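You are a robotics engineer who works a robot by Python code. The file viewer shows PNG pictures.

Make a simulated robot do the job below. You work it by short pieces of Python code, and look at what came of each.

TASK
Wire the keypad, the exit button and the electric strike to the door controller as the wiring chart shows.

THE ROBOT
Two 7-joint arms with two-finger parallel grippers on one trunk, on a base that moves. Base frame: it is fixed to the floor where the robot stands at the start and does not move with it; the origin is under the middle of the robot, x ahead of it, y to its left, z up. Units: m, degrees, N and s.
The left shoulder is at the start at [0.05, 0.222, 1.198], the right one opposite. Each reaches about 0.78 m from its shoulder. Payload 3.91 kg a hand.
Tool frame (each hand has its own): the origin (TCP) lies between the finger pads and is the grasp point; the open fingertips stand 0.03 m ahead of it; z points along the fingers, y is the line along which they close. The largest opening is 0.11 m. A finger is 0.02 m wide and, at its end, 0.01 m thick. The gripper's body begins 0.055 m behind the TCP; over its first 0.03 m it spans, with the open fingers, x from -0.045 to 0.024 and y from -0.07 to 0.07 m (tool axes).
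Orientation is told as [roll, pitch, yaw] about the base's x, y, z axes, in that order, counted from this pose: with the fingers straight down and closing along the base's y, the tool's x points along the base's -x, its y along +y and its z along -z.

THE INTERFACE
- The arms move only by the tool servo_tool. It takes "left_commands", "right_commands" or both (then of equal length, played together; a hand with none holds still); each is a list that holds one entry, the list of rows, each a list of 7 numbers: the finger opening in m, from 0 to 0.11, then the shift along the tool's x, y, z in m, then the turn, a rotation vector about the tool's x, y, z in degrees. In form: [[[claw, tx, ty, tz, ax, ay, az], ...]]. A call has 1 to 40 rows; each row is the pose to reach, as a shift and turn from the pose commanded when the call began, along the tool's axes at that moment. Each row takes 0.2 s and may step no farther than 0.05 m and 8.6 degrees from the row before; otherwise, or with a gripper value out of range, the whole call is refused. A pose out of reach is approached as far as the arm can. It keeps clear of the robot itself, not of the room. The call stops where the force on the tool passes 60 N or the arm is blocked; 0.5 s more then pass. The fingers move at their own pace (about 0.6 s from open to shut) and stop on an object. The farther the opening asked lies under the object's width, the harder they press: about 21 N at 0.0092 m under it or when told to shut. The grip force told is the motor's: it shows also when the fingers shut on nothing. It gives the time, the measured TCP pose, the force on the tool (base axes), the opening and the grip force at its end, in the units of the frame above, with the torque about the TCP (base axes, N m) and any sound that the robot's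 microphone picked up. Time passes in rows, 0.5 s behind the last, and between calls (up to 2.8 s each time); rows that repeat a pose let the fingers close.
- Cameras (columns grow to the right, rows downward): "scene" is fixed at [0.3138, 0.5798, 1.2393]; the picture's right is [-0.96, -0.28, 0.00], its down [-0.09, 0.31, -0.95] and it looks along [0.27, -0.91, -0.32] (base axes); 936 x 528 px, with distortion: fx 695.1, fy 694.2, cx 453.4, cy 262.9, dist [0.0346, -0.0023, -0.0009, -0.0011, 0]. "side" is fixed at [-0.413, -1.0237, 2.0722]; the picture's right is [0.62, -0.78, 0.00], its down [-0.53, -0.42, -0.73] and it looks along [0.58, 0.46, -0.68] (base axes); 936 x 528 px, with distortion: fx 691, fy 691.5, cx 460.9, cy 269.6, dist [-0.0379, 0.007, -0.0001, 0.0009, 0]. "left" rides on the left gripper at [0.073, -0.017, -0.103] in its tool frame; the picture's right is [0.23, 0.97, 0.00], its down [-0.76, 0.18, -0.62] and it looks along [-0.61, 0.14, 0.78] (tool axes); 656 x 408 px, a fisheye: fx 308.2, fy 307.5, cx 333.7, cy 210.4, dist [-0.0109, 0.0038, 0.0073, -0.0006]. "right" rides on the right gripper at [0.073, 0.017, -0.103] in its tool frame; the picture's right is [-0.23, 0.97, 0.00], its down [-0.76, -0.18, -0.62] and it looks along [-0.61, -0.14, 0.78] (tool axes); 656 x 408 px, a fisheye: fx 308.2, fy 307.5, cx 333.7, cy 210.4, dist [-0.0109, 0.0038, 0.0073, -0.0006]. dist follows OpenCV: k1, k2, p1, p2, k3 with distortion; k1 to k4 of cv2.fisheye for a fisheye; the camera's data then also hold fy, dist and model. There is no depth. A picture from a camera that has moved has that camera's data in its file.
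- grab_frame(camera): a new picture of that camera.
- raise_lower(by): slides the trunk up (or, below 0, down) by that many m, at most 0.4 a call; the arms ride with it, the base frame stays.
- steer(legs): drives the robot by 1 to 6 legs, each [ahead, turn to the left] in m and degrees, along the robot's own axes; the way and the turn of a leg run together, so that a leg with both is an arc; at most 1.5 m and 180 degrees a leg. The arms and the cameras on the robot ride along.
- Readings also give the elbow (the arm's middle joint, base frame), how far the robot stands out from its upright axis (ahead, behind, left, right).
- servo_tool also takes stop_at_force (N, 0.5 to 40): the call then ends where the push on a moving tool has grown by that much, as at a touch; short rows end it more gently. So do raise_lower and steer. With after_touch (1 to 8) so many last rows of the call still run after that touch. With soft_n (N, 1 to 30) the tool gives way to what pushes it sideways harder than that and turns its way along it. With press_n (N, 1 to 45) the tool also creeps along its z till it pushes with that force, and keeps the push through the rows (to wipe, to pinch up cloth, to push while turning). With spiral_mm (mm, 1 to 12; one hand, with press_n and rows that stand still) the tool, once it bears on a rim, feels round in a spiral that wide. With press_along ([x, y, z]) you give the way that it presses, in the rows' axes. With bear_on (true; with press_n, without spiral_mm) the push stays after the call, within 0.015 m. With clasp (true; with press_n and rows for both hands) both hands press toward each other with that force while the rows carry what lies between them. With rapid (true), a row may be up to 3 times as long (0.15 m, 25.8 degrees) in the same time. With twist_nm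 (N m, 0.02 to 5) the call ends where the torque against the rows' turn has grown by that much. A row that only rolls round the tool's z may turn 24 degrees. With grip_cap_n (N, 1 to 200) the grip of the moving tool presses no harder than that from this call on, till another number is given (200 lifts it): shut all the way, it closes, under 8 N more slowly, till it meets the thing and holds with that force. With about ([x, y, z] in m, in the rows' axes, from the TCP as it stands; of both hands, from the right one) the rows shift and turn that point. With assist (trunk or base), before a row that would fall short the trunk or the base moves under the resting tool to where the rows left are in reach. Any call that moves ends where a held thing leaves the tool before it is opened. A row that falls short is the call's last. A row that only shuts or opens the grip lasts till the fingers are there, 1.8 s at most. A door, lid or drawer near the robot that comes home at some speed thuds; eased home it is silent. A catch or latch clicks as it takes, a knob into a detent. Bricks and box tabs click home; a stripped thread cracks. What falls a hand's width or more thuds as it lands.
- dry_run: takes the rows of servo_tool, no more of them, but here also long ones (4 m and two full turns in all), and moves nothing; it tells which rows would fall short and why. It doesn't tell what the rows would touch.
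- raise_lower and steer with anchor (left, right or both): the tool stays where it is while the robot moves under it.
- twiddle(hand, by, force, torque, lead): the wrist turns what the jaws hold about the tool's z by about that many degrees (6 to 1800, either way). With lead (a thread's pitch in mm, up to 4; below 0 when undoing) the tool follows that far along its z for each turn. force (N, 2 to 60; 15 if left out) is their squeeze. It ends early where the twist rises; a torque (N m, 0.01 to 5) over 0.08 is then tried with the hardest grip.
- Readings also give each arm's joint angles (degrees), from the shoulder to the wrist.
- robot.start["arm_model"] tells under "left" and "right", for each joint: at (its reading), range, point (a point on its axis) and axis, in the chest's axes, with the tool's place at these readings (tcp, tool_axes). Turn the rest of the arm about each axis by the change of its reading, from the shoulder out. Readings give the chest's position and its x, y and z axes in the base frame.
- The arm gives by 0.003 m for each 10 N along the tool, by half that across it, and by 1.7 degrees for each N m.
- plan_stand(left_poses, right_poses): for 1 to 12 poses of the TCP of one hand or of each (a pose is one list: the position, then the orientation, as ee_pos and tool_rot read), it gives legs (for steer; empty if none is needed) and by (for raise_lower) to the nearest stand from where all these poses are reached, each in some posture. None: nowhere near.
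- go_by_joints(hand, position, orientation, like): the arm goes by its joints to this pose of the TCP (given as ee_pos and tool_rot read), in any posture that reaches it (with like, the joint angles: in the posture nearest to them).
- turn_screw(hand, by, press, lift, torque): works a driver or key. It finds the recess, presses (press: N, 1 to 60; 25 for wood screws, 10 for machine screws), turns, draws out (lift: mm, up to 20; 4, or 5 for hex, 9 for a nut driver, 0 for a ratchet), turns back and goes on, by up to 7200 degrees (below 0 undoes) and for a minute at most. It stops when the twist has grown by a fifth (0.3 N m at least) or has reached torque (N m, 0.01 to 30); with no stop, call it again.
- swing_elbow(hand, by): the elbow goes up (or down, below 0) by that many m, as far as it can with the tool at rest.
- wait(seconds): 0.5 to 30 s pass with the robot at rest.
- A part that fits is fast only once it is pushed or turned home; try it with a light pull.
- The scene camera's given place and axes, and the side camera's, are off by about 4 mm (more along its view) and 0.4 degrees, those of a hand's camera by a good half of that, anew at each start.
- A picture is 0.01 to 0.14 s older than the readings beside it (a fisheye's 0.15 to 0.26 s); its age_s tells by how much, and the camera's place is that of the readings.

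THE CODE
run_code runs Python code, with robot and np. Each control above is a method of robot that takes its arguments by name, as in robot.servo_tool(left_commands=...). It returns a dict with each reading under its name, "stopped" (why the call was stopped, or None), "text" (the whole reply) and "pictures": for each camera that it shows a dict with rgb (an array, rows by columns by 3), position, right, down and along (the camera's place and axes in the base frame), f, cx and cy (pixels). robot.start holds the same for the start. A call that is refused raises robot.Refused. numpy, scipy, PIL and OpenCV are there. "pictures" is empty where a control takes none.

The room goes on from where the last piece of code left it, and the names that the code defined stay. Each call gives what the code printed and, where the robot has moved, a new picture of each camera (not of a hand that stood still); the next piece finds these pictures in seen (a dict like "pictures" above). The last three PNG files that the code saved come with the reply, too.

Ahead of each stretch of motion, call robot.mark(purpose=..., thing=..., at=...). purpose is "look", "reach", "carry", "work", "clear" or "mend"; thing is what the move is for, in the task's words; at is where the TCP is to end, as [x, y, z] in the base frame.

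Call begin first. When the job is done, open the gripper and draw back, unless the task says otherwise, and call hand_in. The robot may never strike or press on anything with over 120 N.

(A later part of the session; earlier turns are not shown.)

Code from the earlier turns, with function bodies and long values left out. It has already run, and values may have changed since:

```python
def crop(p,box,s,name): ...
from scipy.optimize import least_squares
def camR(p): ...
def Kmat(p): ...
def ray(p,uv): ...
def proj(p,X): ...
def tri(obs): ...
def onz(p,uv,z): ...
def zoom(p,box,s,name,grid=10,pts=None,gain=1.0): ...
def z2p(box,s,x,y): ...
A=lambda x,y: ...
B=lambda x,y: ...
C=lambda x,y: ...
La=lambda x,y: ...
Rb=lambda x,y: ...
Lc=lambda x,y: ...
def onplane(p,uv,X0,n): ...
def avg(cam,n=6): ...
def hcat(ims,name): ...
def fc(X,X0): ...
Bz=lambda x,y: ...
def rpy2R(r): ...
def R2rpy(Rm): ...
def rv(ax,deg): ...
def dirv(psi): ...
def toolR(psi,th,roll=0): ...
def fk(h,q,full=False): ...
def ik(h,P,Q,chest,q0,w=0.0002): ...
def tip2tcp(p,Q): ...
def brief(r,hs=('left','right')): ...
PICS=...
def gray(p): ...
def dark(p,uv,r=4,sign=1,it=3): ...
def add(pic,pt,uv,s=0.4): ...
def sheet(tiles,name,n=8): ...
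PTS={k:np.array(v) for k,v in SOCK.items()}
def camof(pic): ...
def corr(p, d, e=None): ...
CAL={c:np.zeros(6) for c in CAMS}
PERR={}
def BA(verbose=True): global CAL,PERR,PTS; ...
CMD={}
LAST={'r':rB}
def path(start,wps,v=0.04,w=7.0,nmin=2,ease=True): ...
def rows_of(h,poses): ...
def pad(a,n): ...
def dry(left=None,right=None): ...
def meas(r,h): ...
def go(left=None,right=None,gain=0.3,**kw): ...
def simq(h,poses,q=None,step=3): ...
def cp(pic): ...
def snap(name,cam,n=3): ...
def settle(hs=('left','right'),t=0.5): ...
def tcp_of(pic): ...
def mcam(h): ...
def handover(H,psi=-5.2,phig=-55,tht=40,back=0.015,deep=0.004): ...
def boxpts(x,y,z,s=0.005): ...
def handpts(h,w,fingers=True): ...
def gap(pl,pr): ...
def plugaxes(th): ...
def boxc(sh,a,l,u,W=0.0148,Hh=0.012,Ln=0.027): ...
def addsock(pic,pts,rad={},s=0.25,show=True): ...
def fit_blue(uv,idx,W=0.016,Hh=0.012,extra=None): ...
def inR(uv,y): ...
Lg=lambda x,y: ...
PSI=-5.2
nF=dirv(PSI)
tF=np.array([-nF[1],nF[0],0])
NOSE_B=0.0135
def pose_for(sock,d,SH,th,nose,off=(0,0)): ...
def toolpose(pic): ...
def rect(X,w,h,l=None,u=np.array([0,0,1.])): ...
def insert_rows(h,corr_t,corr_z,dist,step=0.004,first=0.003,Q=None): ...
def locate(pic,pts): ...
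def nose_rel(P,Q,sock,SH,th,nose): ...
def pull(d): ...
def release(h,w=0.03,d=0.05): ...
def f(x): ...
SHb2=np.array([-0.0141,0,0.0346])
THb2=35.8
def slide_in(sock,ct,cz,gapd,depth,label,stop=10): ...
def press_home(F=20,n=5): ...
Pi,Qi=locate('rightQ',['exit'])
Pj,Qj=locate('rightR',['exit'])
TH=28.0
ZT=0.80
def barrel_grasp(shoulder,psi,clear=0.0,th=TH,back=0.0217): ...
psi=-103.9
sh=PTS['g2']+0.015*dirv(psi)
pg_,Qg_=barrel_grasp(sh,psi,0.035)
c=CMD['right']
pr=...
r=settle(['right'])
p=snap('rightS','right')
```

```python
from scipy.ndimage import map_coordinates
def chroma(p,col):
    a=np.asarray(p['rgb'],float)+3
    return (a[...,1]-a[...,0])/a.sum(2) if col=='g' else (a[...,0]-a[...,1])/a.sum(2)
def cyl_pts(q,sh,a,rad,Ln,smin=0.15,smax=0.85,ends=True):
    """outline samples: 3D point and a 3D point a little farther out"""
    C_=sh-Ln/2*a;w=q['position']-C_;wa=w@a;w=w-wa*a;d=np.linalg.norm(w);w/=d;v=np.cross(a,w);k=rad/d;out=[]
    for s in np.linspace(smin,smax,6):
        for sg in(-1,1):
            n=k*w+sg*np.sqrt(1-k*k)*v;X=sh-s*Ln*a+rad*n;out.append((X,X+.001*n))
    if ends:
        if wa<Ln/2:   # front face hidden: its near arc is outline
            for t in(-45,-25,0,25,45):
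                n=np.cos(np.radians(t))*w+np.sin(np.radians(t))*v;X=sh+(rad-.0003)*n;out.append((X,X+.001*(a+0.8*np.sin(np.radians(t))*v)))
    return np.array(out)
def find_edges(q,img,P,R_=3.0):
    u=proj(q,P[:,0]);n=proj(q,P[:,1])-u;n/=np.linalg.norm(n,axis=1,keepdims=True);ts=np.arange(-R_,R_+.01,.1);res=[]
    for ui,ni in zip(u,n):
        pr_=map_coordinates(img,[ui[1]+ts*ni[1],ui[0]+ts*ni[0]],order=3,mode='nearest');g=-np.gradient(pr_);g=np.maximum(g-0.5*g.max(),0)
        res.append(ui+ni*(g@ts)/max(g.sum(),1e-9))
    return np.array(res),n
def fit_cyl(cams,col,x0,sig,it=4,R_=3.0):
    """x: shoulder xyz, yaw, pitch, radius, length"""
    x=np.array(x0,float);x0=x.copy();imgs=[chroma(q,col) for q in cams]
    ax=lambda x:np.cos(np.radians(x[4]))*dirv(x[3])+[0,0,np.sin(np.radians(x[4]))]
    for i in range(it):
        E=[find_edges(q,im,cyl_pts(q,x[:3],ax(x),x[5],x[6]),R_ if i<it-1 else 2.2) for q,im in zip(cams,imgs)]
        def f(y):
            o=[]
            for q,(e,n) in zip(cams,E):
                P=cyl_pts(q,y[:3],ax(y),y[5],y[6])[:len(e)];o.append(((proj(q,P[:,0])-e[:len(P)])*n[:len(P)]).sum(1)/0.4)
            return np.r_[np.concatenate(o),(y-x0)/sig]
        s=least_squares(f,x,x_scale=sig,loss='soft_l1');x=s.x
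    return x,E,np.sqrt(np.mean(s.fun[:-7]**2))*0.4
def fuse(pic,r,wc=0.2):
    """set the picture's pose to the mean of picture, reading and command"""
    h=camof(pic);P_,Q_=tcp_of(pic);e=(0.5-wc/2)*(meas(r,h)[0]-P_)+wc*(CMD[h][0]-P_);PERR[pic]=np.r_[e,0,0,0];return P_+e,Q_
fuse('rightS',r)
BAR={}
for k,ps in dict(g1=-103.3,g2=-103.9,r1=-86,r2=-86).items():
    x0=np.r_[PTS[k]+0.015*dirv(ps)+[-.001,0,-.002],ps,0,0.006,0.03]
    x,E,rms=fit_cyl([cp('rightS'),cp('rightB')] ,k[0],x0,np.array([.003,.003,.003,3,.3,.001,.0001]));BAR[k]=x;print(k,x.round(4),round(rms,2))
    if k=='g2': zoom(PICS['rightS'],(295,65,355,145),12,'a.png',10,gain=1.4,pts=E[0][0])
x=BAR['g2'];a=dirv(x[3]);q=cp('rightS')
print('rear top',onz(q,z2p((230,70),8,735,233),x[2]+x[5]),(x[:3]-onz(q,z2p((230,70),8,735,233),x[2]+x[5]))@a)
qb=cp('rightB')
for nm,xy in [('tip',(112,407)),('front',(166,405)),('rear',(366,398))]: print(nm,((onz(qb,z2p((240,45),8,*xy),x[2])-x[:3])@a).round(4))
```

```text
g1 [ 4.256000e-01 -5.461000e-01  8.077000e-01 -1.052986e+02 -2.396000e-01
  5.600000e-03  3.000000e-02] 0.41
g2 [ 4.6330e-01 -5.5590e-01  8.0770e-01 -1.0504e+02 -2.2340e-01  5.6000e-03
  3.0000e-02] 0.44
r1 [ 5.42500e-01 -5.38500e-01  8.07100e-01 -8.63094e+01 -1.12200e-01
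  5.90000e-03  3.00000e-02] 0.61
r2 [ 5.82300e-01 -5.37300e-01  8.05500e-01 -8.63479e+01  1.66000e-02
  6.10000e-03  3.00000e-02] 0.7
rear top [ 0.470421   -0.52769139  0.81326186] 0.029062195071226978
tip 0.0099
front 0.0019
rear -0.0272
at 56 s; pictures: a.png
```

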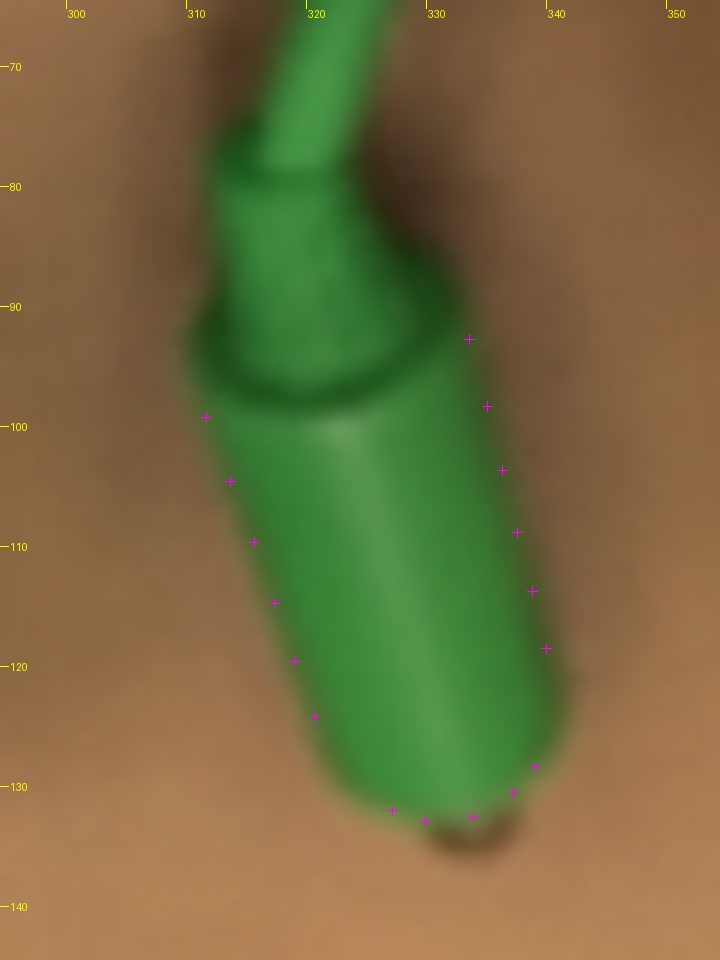

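```python
RB=0.0057;LB=0.0295;ZT=0.801
def table_fit(pic,k,x0):
    x0=np.array(x0,float);x0[2]=ZT+RB;x0[4]=0;x0[5]=RB;x0[6]=LB
    x,E,rms=fit_cyl([cp(pic)],k[0],x0,np.array([.004,.004,.0001,5,.05,.0002,.0001]));print(k,x.round(4),round(rms,2));return x,E
x,E=table_fit('rightS','g2',BAR['g2'])
def descend(x,pic,label):
    Pt,Qt=toolpose(pic);off=CMD['right'][0]-Pt
    g,Q=barrel_grasp(x[:3],x[3],0.0);g=g+off;w=CMD['right'][2]
    pr=path(CMD['right'],[(g+[0,0,0.004],Q,w)],v=0.01,ease=False)+[(g+[0,0,z],Q,w) for z in (0.0025,0.0015,0.0005,-0.0005,-0.0015,-0.0025,-0.0035)]
    robot.mark(purpose='reach',thing=label,at=list(g))
    r=go(right=pr,stop_at_force=2.5,gain=0)
    P,Qm=meas(r,'right');print('corner z',(P+Qm@np.array([.01,0,.03]))[2].round(4))
    return r,g,Q
r,g,Q=descend(x,'rightS','green cable plug')
snap('rightT','right');zoom(PICS['rightT'],(280,110,390,220),9,'a.png',10,gain=1.6)
```

```text
g2 [ 4.630000e-01 -5.564000e-01  8.067000e-01 -1.050336e+02 -4.000000e-04
  5.700000e-03  2.950000e-02] 0.17
right err mm [1.  1.  2.9] deg [-0.24 -0.12  0.23]
stopped: stopped in row 10 (right hand): the force on the tool changed by as much as was asked; the commanded pose now lies on the row's line, as far along as the tool got t 59.2
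right [0.4715, -0.5303, 0.8313] [0.2, -28.2, -104.9] F [-0.4, -0.4, 1.5] M [0.02, 0.02, 0.0] w 0.0295 g 0.1 q [64.5, 81.0, -85.1, 98.7, 59.5, -87.2, 128.2]
right joints allow a turn about the tool's z of: [40.0, -300.0]
stopped in row 10 (right hand): the force on the tool changed by as much as was asked; the commanded pose now lies on the row's line, as far along as the tool got
corner z 0.8001
at 59 s; pictures: scene, right, side, a.png
```

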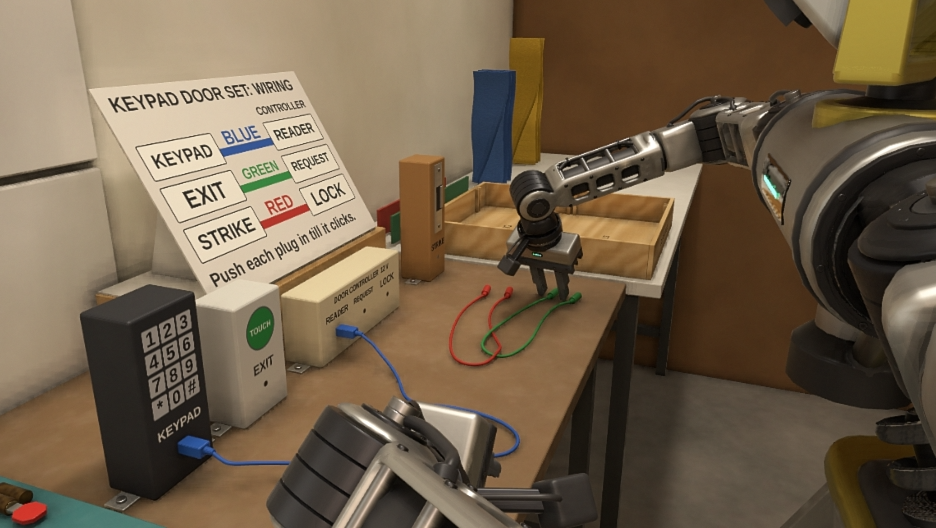

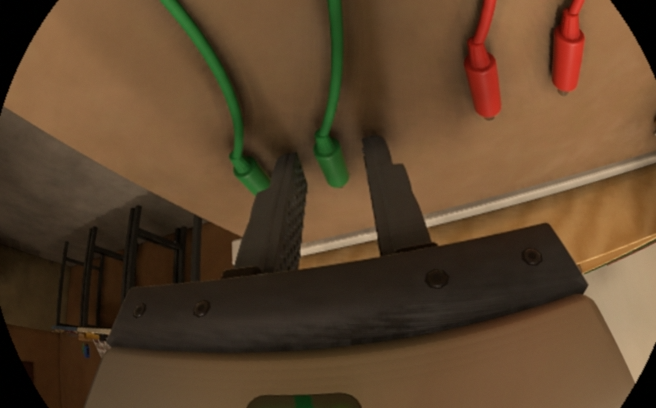

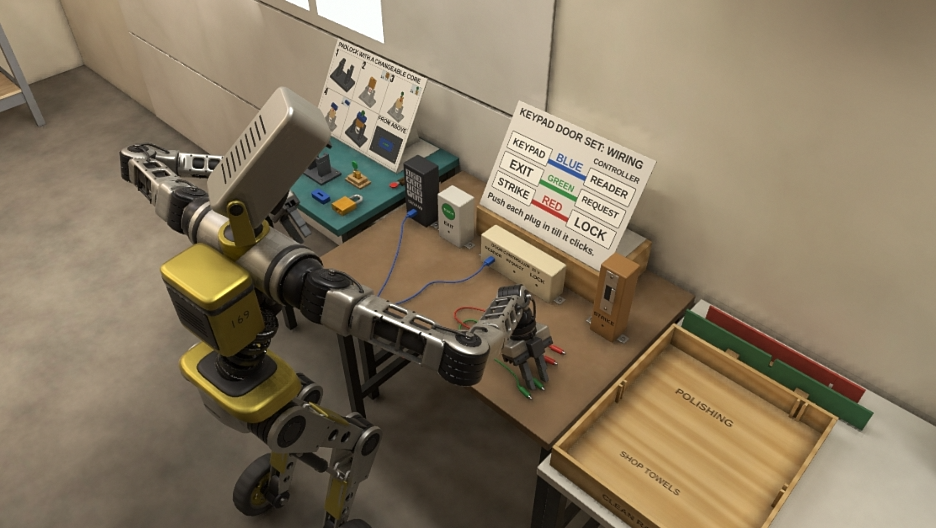

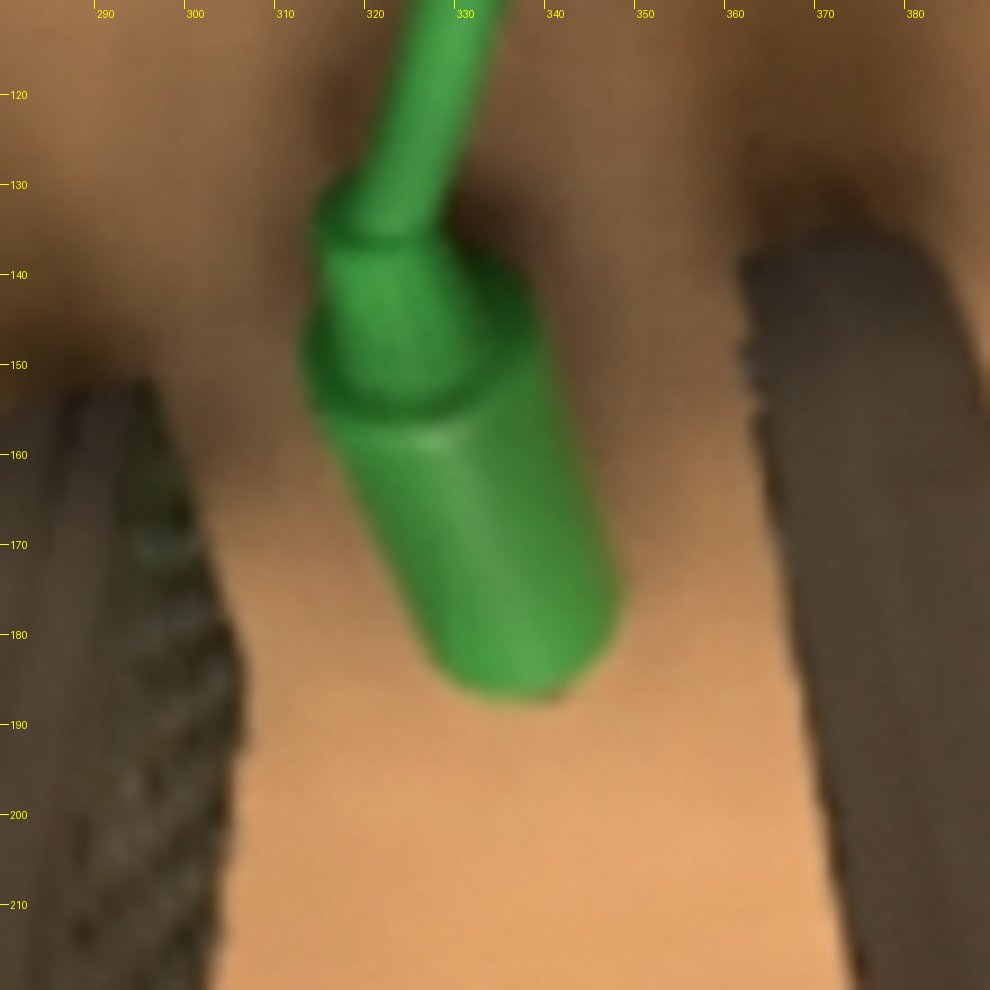

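```python
ZT=0.8003
def hand_cam(pic,th):
    """the hand camera in a level frame: origin at the TCP, x along the plug, z up"""
    m=mcam('right');Q=toolR(0,th);q=dict(PICS[pic]);q['position']=Q@m['position'];q['right'],q['down'],q['along']=(Q@camR(m).T).T;return q
def inhand(pic,col,th,x0=None,sig=None):
    q=hand_cam(pic,th);cor=toolR(0,th)@np.array([.01,0,.03])
    if x0 is None: x0=np.r_[cor+[0.0217,0,RB],0,0,RB,LB]
    if sig is None: sig=np.array([.003,.002,.0002,3,.2,.0001,.0001])
    x,E,rms=fit_cyl([q],col,x0,sig);print('in hand: shoulder-corner mm',((x[:3]-cor)*1000).round(2),'yaw,pitch',x[3:5].round(2),'r',(x[5]*1000).round(2),'rms',round(rms,2));return x,E,q
x,E,q=inhand('rightT','g',28.2)
c=CMD['right'];c[0]=c[0]+0
robot.mark(purpose='reach',thing='green cable plug',at=list(c[0]))
r=go(right=[(c[0]+[0,0,0.0004],c[1],0.0)],gain=0)
snap('rightU','right');x,E,q=inhand('rightU','g',28.2,x)
zoom(PICS['rightU'],(295,120,375,200),12,'a.png',10,gain=1.8,pts=E[0][0])
```

```text
in hand: shoulder-corner mm [22.99 -0.82  5.71] yaw,pitch [-0.28 -0.01] r 5.68 rms 0.18
right err mm [ 0.   0.  -0.4] deg [0. 0. 0.]
stopped: None t 60.1
right [0.4715, -0.5303, 0.8313] [0.2, -28.2, -104.9] F [0.1, -0.3, 0.5] M [0.0, 0.02, 0.02] w 0.0112 g 21.1 q [64.5, 81.0, -85.1, 98.7, 59.5, -87.2, 128.3]
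right joints allow a turn about the tool's z of: [40.0, -300.0]
in hand: shoulder-corner mm [22.99 -1.52  5.7 ] yaw,pitch [-1.24 -0.03] r 5.66 rms 1.11
at 60 s; pictures: scene, right, side, a.png
```

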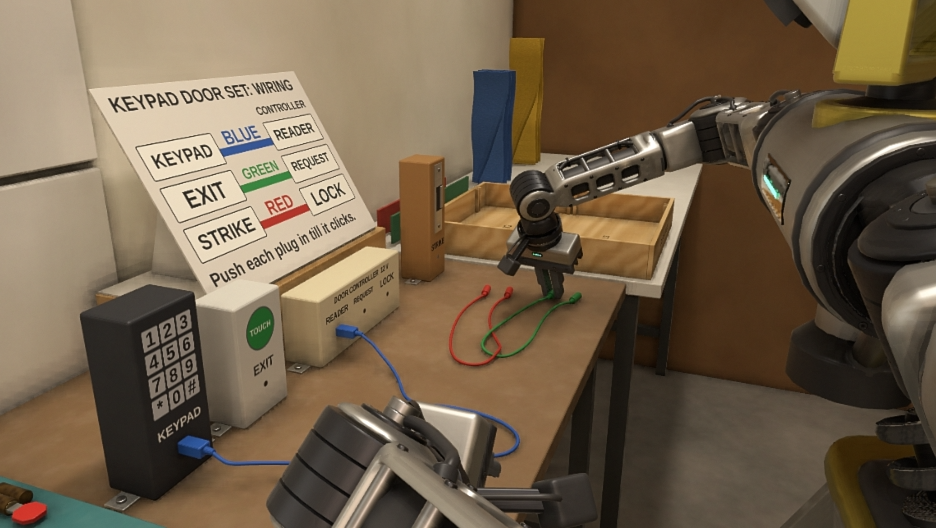

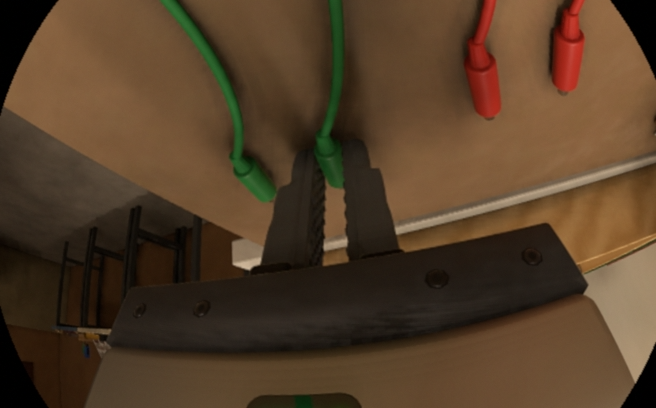

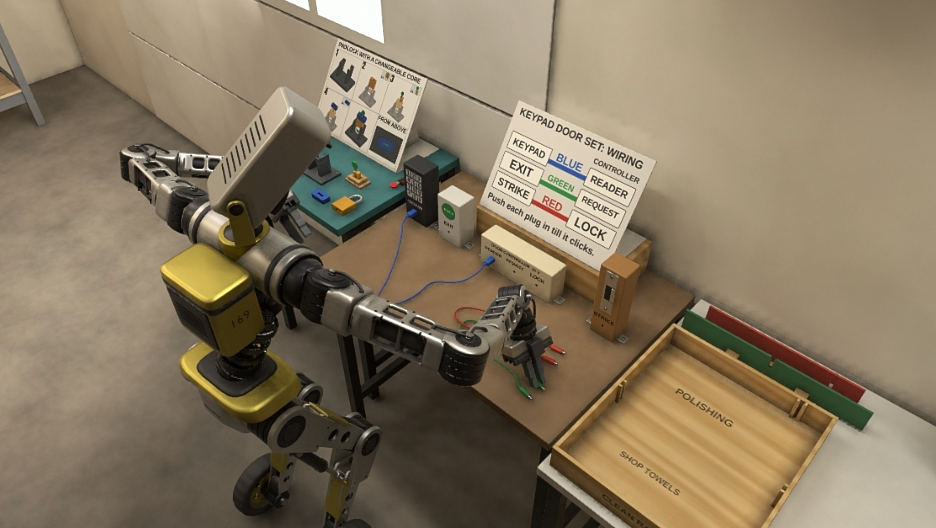

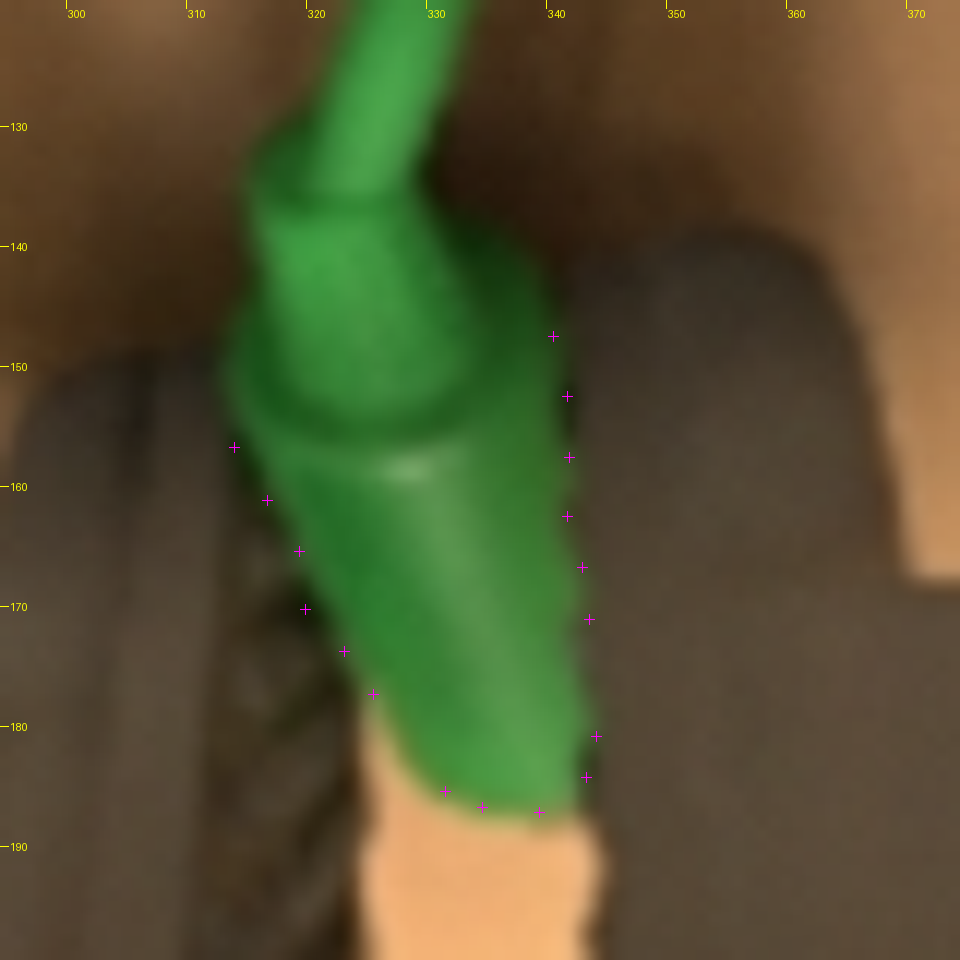

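```python
NOSE_R=0.0095
def sh_tool(th,ax,y=-0.00045,z=0.00585):
    Q=toolR(0,th);return Q.T@(Q@np.array([.01,0,.03])+[ax,y,z])
THg=28.2;SHg=sh_tool(THg,0.0228);print(SHg)
def sock_in_view(sock,p_,Q_):
    return proj(mcam('right'),Q_.T@(PTS[sock]-p_))
for o in (0,0.002,0.004):
    p_,Q_=pose_for('exit',0.008,SHg,THg,NOSE_R,(o,0));print(o,sock_in_view('exit',p_,Q_))
p_,Q_=pose_for('exit',0.008,SHg,THg,NOSE_R,(0.003,0))
c=CMD['right']
pr=path(c,[(c[0]+[0.004,0.012,0.04],toolR(-100,THg),0),(np.array([0.56,-0.30,0.92]),toolR(-45,THg),0),(p_-0.035*nF+[0,-0.02,0.018],toolR(-7,THg),0),(p_,Q_,0)],v=0.032)
simq('right',pr,step=4);d=dry(right=pr)
if 'every row' in d['text']:
    robot.mark(purpose='carry',thing='green cable plug to EXIT',at=list(p_))
    r=go(right=pr,gain=0.3);r=settle(['right'])
    snap('rightV','right',4);snap('scene10','scene',4)
    hcat([zoom(PICS[k],(300,125,360,215),11,None,10,gain=1.6) for k in ('rightU','rightV')],'a.png')
    zoom(PICS['scene10'],(250,360,320,410),16,'b.png',10,gain=1.3)
```

```text
[-0.01285814 -0.00045     0.03561853]
0 [343.78961381 191.91518643]
0.002 [340.34741067 192.56834573]
0.004 [336.91361284 193.22137844]
0 [ 66.  82. -84. 101.  60. -89. 127.] 0.0 0.0 elb [ 0.23 -0.51  1.1 ] wr [ 0.49 -0.44  1.01]
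4 [ 75.  81. -84. 114.  58. -94. 115.] 0.0 0.0 elb [ 0.23 -0.51  1.11] wr [ 0.48 -0.37  1.07]
8 [ 86.  67. -93. 120.  58. -94. 108.] 0.0 0.0 elb [ 0.31 -0.49  1.11] wr [ 0.49 -0.27  1.09]
12 [  92.   48. -100.  115.   60.  -88.  103.] 0.0 0.0 elb [ 0.38 -0.43  1.13] wr [ 0.51 -0.17  1.08]
16 [  89.   28. -101.  101.   59.  -79.   92.] 0.0 0.0 elb [ 0.44 -0.35  1.12] wr [ 0.54 -0.08  1.06]
20 [ 84.  18. -98.  80.  58. -71.  76.] 0.0 0.0 elb [ 0.46 -0.29  1.09] wr [ 0.6  -0.05  1.03]
21 rows: every row is in reach
right err mm [ 1.5 -1.7  2.6] deg [ 0.35 -0.03 -0.21]
stopped: None t 64.8
right [0.6922, -0.0577, 0.869] [0.4, -28.2, -5.6] F [0.2, -0.5, 0.7] M [-0.02, 0.01, 0.0] w 0.0112 g 20.7 q [75.1, 18.0, -85.2, 80.0, 49.6, -77.1, 70.9]
right joints allow a turn about the tool's z of: [150.0, -250.0]
stopped: None t 65.4
right [0.6921, -0.0576, 0.8695] [0.4, -28.2, -5.6] F [0.4, -0.3, 0.7] M [-0.01, -0.01, 0.02] w 0.0112 g 21.7 q [75.1, 18.0, -85.2, 80.1, 49.7, -77.2, 70.9]
at 65 s; pictures: scene, right, side, a.png, b.png
```

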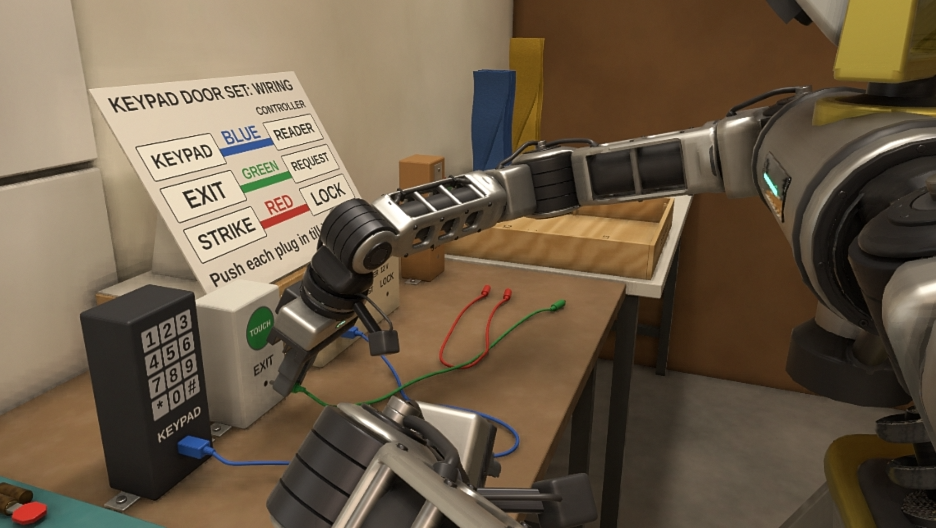

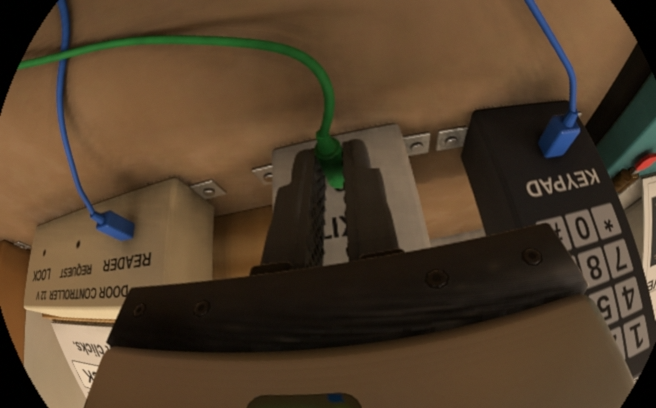

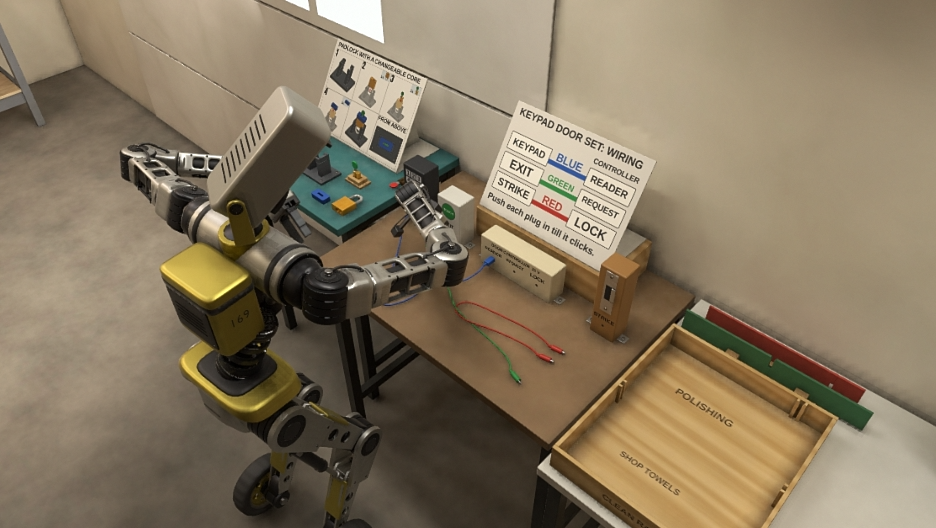

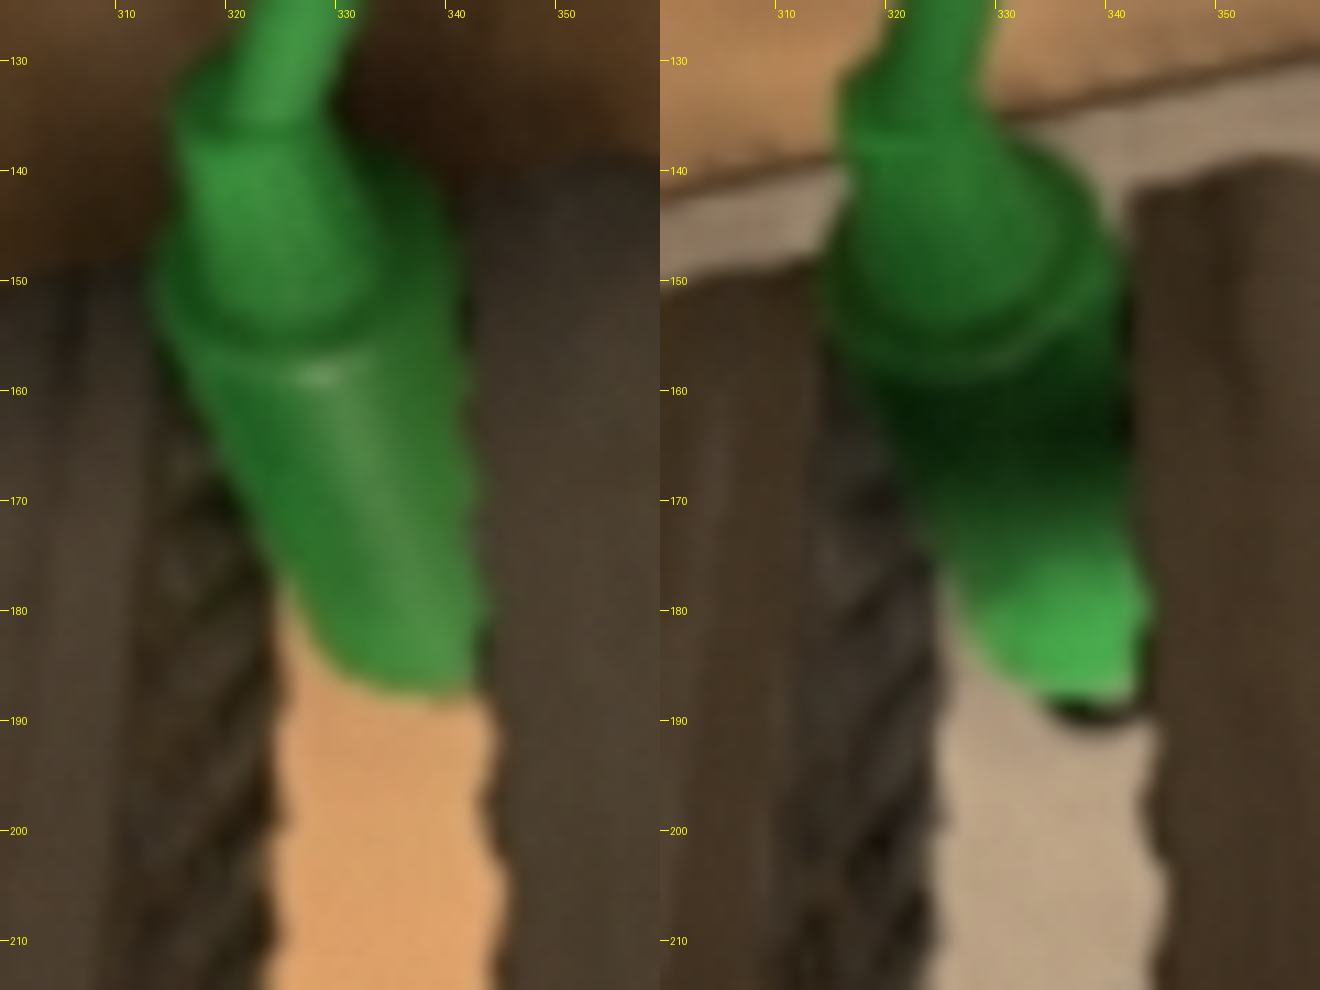

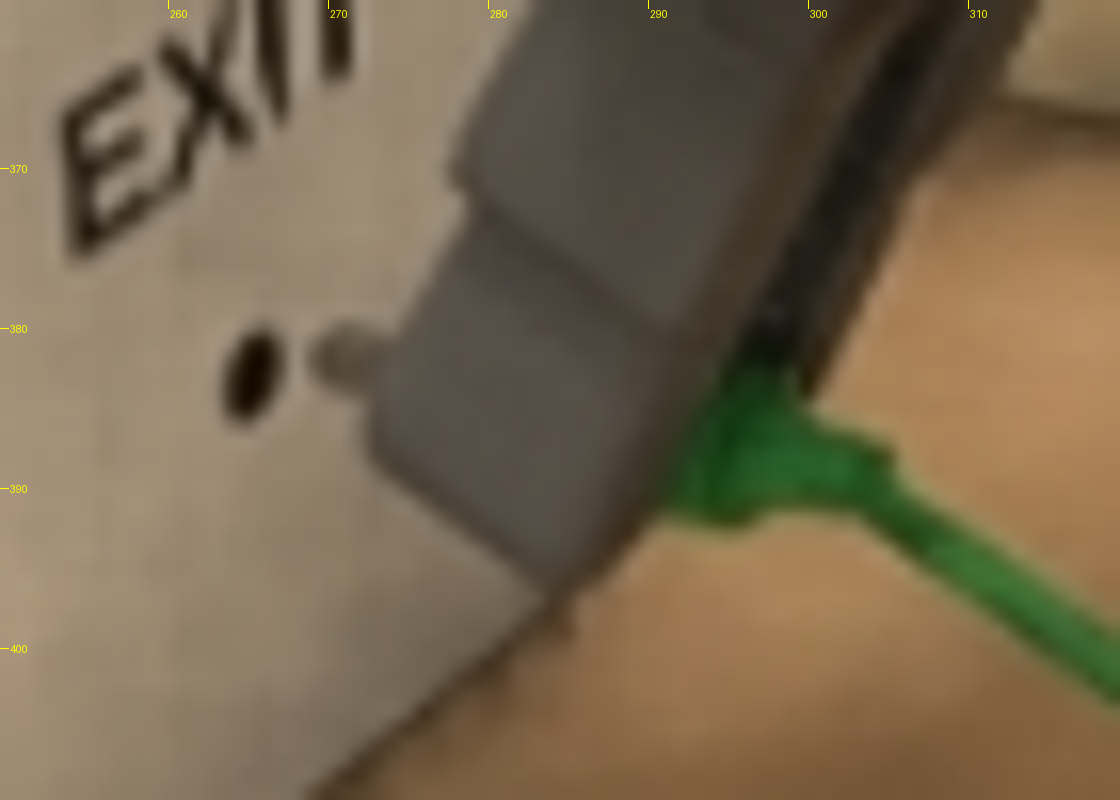

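```python
def circ(X,rad,angs): return np.array([X+rad*(np.cos(t)*tF+np.sin(t)*np.array([0,0,1.])) for t in np.radians(angs)])
def rim_edges(q,X,rad,angs,R_=2.5):
    P=np.stack([circ(X,rad,angs),circ(X,rad+.001,angs)],1);return find_edges(q,-gray(q),P,R_)
q=cp('rightH');angs=np.arange(0,360,20)
for k in ('request','exit'):
    e,n=rim_edges(q,PTS[k],0.003,angs);X=np.array([onplane(q,u,PTS[k],nF) for u in e]);print(k,'radius',np.linalg.norm(X-X.mean(0),axis=1).mean())
RS=np.linalg.norm(X-X.mean(0),axis=1).mean()
def locate2(pic,pts,sock=None,angs=None):
    p=PICS[pic];h=camof(pic);us=[];PERR.pop(pic,None)
    for pt in pts:
        u0=proj(cp(pic),PTS[pt]);dist=np.linalg.norm(PTS[pt]-p['position']);us.append(dark(p,u0,max(3.5,0.005*p['f']/dist+2.5)))
    Pm=meas(LAST['r'],h)[0]-tcp_of(pic)[0];E=None
    def f(e):
        q=corr(p,CAL[h],e);o=[(e-np.r_[Pm/2,0,0,0])/np.r_[[.0006]*3,[np.radians(.1)]*3]]
        if pts:o.append((proj(q,[PTS[k] for k in pts]).reshape(-1,2)-us).ravel()/0.25)
        if E is not None:o.append(((proj(q,circ(PTS[sock],RS,angs))-E[0])*E[1]).sum(1)/0.3)
        return np.concatenate(o)
    s=least_squares(f,np.zeros(6),x_scale=.001)
    if sock:
        for i in range(2):
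            E=rim_edges(corr(p,CAL[h],s.x),PTS[sock],RS,angs,2.0);s=least_squares(f,s.x,x_scale=.001)
    PERR[pic]=s.x;print(s.fun.round(1));return toolpose(pic)
Pt,Qt=locate2('rightV',['request','lock']);nose_rel(Pt,Qt,'exit',SHg,THg,NOSE_R)
Pt,Qt=locate2('rightV',['request','lock'],'exit',[60,75,90,105,120]);nose_rel(Pt,Qt,'exit',SHg,THg,NOSE_R)
def show(pic,scn,sock,Pt,Qt,SH,th):
    a,l,u=plugaxes(th);S_=Pt+Qt@SH;A_=Qt@a
    pts=circ(PTS[sock],RS,np.arange(0,360,30))
    i1=zoom(PICS[pic],(322,175,352,205),24,None,10,gain=1.6,pts=proj(cp(pic),np.vstack([pts,circ(S_,RB,[30,60,90,120,150])])))
    c=proj(cp(scn),PTS[sock]).astype(int)
    ax_=[S_+A_*NOSE_R,S_+A_*0.005+[0,0,.00275],S_+A_*0.005-[0,0,.00275],S_-A_*0.039,PTS[sock]]
    i2=zoom(PICS[scn],(c[0]-6,c[1]-12,c[0]+42,c[1]+18),20,None,10,gain=1.3,pts=proj(cp(scn),ax_));hcat([i1,i2],'a.png')
show('rightV','scene10','exit',Pt,Qt,SHg,THg)
```

```text
request radius 0.0032560387017685206
exit radius 0.0032377943407627743
[ 0.5  0.2  0.1  0.   0.2 -0.5  0.1  0.1  0.1 -0. ]
nose - socket: depth,t,z mm -6.24 1.58 2.98 rpy [  0.27 -28.15  -5.48]
[ 0.8 -0.1  0.5 -0.5  0.5 -0.2  0.1 -0.2  0.1 -0.   0.2 -0.4  0.2  0.5
 -0.1]
nose - socket: depth,t,z mm -6.01 1.42 3.24 rpy [  0.33 -28.17  -5.54]
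at 65 s; pictures: a.png
```

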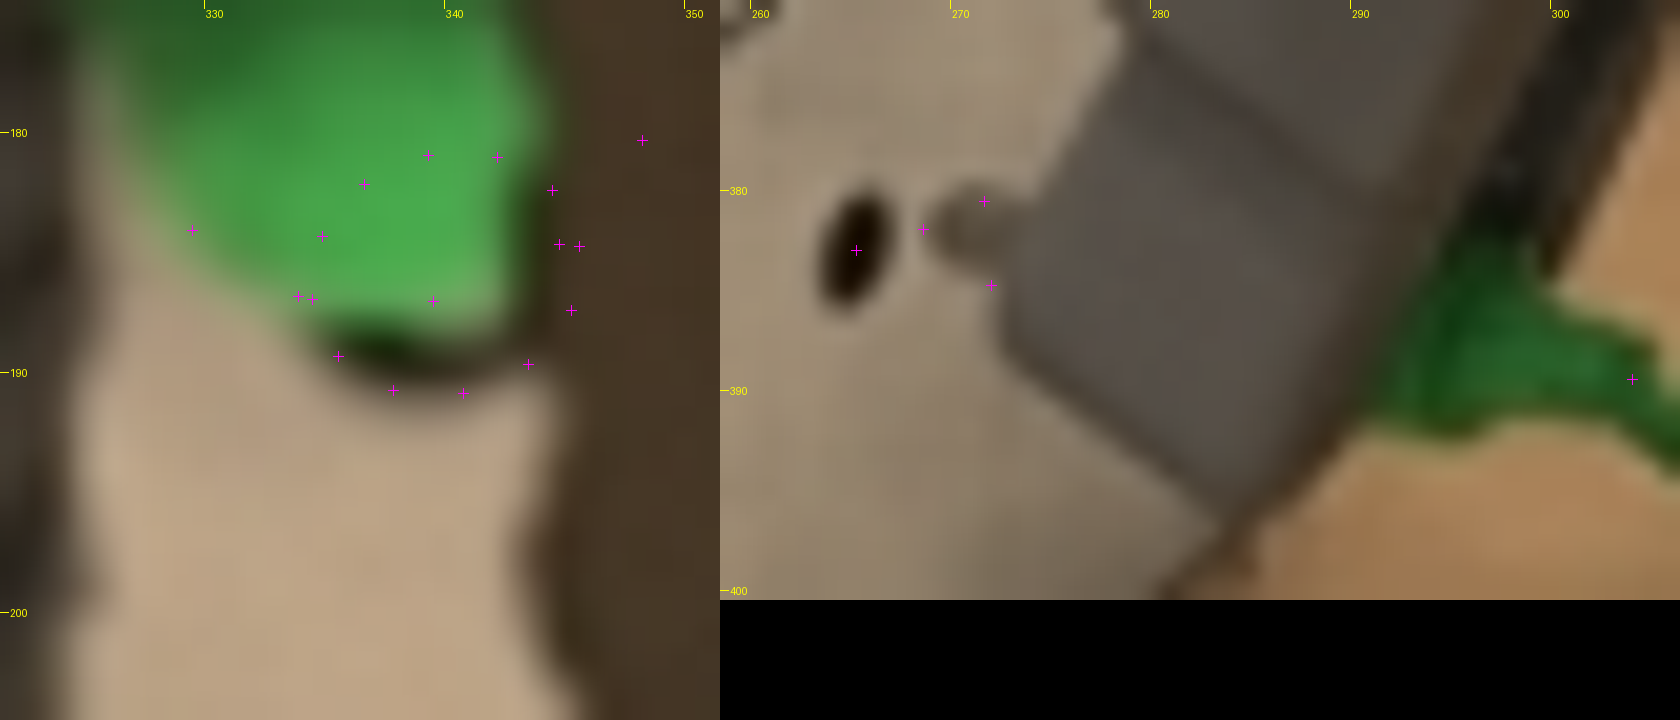

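```python
SHg=sh_tool(THg,0.0228,z=0.0062)
def nudge(dn,dt,dz,label,th=None):
    p0,Q0,g=CMD['right'];d=dn*nF+dt*tF+np.array([0,0,dz])
    Q=Q0
    if th is not None:
        Qm=meas(LAST['r'],'right')[1];Q=toolR(PSI,th)@Qm.T@Q0
    robot.mark(purpose='carry',thing=label,at=list(p0+d))
    r=go(right=[(p0+0.6*d,Q,g),(p0+d,Q,g),(p0+d,Q,g)],gain=0);return r
r=nudge(0.003,-0.00145,-0.0036,'green cable plug to EXIT')
snap('rightW','right',4);snap('scene11','scene',4)
Pt,Qt=locate2('rightW',['request','lock']);nose_rel(Pt,Qt,'exit',SHg,THg,NOSE_R)
Pt,Qt=locate2('rightW',['request','lock'],'exit',[90,105,120,135,150]);d=nose_rel(Pt,Qt,'exit',SHg,THg,NOSE_R)
show('rightW','scene11','exit',Pt,Qt,SHg,THg)
```

```text
right err mm [ 0.3 -2.3  0.9] deg [ 0.17  0.08 -0.2 ]
stopped: None t 66.1
right [0.6943, -0.0605, 0.8645] [0.3, -28.1, -5.6] F [0.9, -0.1, 0.3] M [-0.03, 0.04, 0.0] w 0.0112 g 20.4 q [74.8, 17.9, -85.2, 79.3, 49.5, -76.5, 70.4]
right joints allow a turn about the tool's z of: [150.0, -250.0]
[ 0.2 -0.1  1.   0.9  0.4 -0.1  0.1  0.2 -0.2  0.3]
nose - socket: depth,t,z mm -3.57 -0.79 -0.35 rpy [  0.24 -28.25  -5.58]
[-0.1  1.5  2.   0.2  0.8  0.3 -0.5 -0.2 -0.2  0.3  0.9  0.   0.1 -0.1
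 -0.7]
nose - socket: depth,t,z mm -3.79 0.19 0.32 rpy [  0.33 -28.28  -5.67]
at 66 s; pictures: scene, right, side, a.png
```

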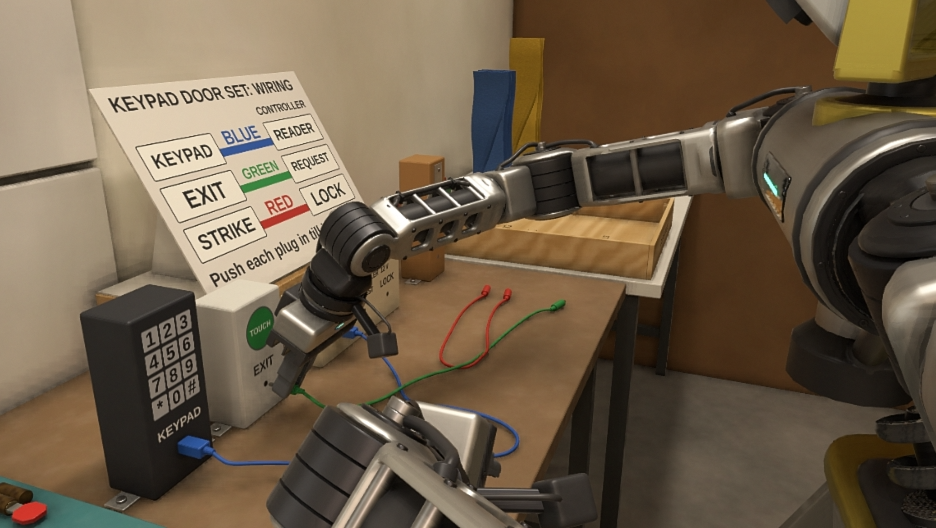

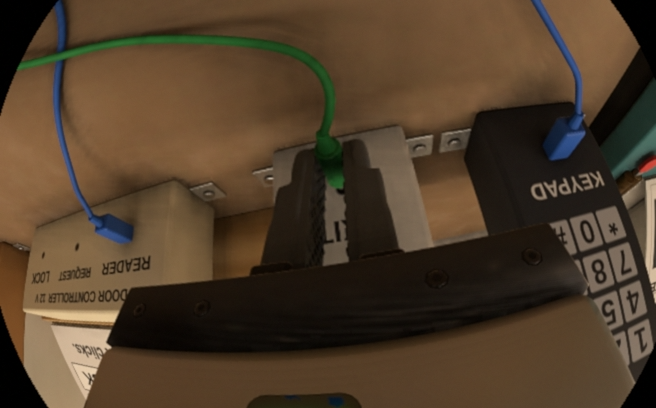

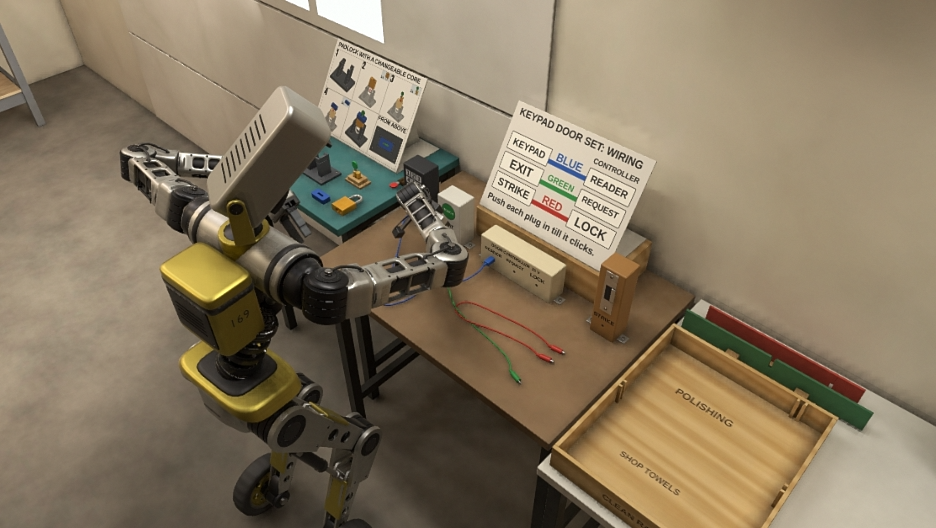

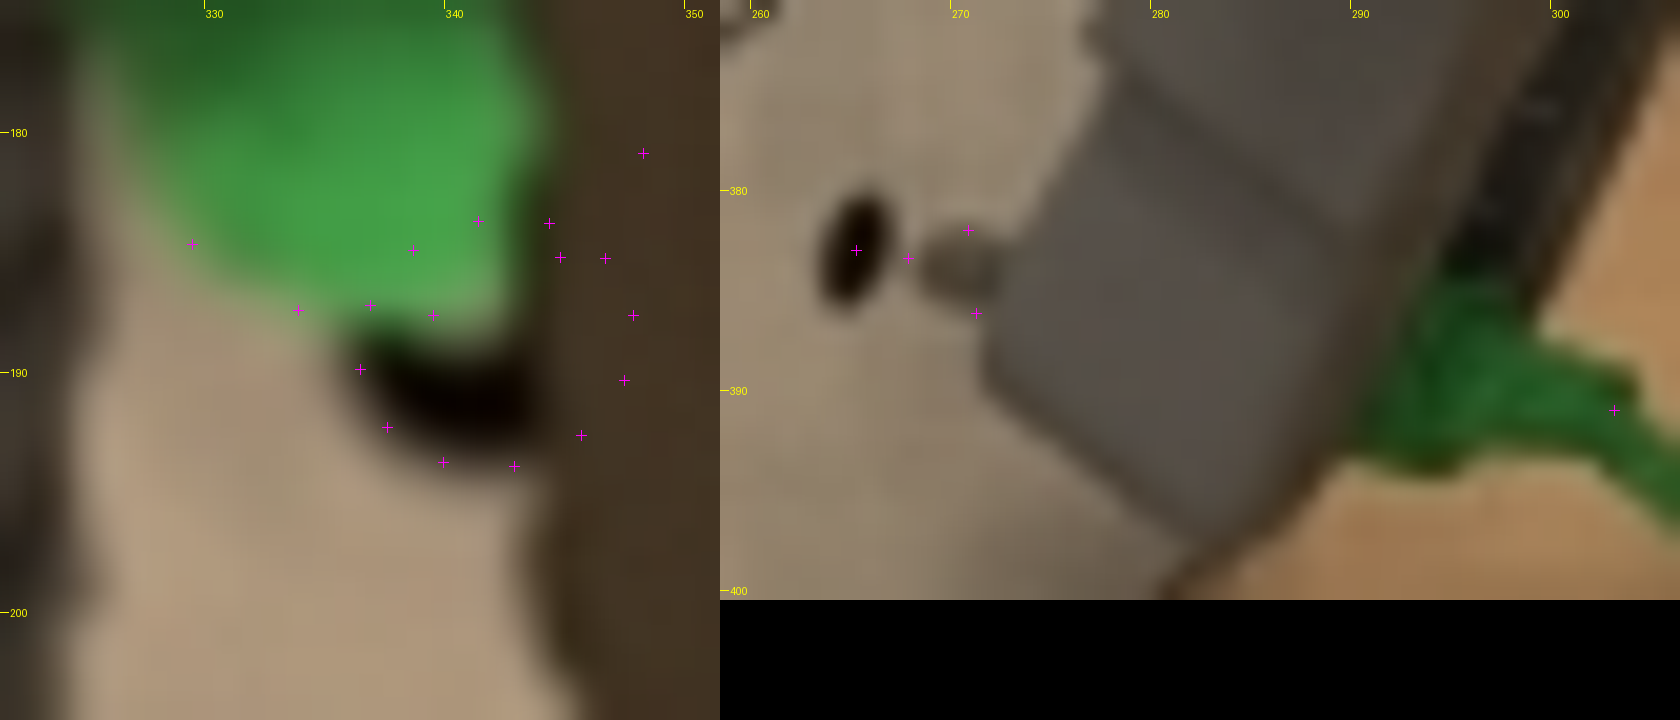

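```python
def slide_in(ct,cz,gapd,depth,label,stop=10):
    P_before=meas(LAST['r'],'right')[0];p0,Q0,g=CMD['right'];c=ct*tF+np.array([0,0,cz])
    ds=list(np.arange(0.002,gapd+depth,0.0025))+[gapd+depth]
    pr=[(p0+c+d*nF,Q0,g) for d in ds]
    robot.mark(purpose='work',thing=label,at=list(pr[-1][0]))
    r=go(right=pr,stop_at_force=stop,gain=0)
    dd=(meas(r,'right')[0]-P_before)@nF-gapd;print('depth by reading mm',round(dd*1000,1),'heard',r.get('heard'))
    return r,dd
r,dd=slide_in(-0.0001,-0.0002,0.0038,0.0095,'green cable plug into EXIT')
if dd>0.004: r=press_home(18)
else: r=settle(['right'])
snap('rightX','right',4);snap('scene12','scene',4)
Pi,Qi=locate2('rightX',['request','lock']);nose_rel(Pi,Qi,'exit',SHg,THg,NOSE_R)
hcat([zoom(PICS[k],(300,125,360,215),11,None,10,gain=1.6) for k in ('rightW','rightX')],'a.png')
zoom(PICS['scene12'],(245,355,315,405),16,'b.png',10,gain=1.3)
```

```text
right err mm [-3.2 -0.9  1.3] deg [ 0.03  0.5  -0.29]
stopped: None t 67.6
right [0.704, -0.0605, 0.8647] [0.1, -27.7, -5.6] F [-8.6, 0.0, 0.4] M [-0.03, 0.18, -0.05] w 0.0112 g 21.3 q [74.9, 16.7, -84.8, 75.7, 50.4, -75.7, 68.0]
right joints allow a turn about the tool's z of: [150.0, -250.0]
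depth by reading mm 5.9 heard None
right err mm [ 2.3 -1.3  2.3] deg [ 0.07  0.9  -0.29]
stopped: None t 68.8
right [0.7095, -0.0609, 0.8657] [0.1, -27.3, -5.6] F [-15.4, -0.9, 1.2] M [-0.08, 0.27, -0.03] w 0.0112 g 20.9 q [75.0, 15.9, -84.5, 73.5, 51.1, -75.3, 66.6]
right joints allow a turn about the tool's z of: [150.0, -250.0]
heard: snap
heard snap
[ 0.4  0.1  0.  -0.1  0.1 -0.4  0.1  0.1  0.1 -0.1]
nose - socket: depth,t,z mm 10.88 -0.43 -0.86 rpy [  0.12 -27.24  -5.44]
at 69 s; pictures: scene, right, side, a.png, b.png
```

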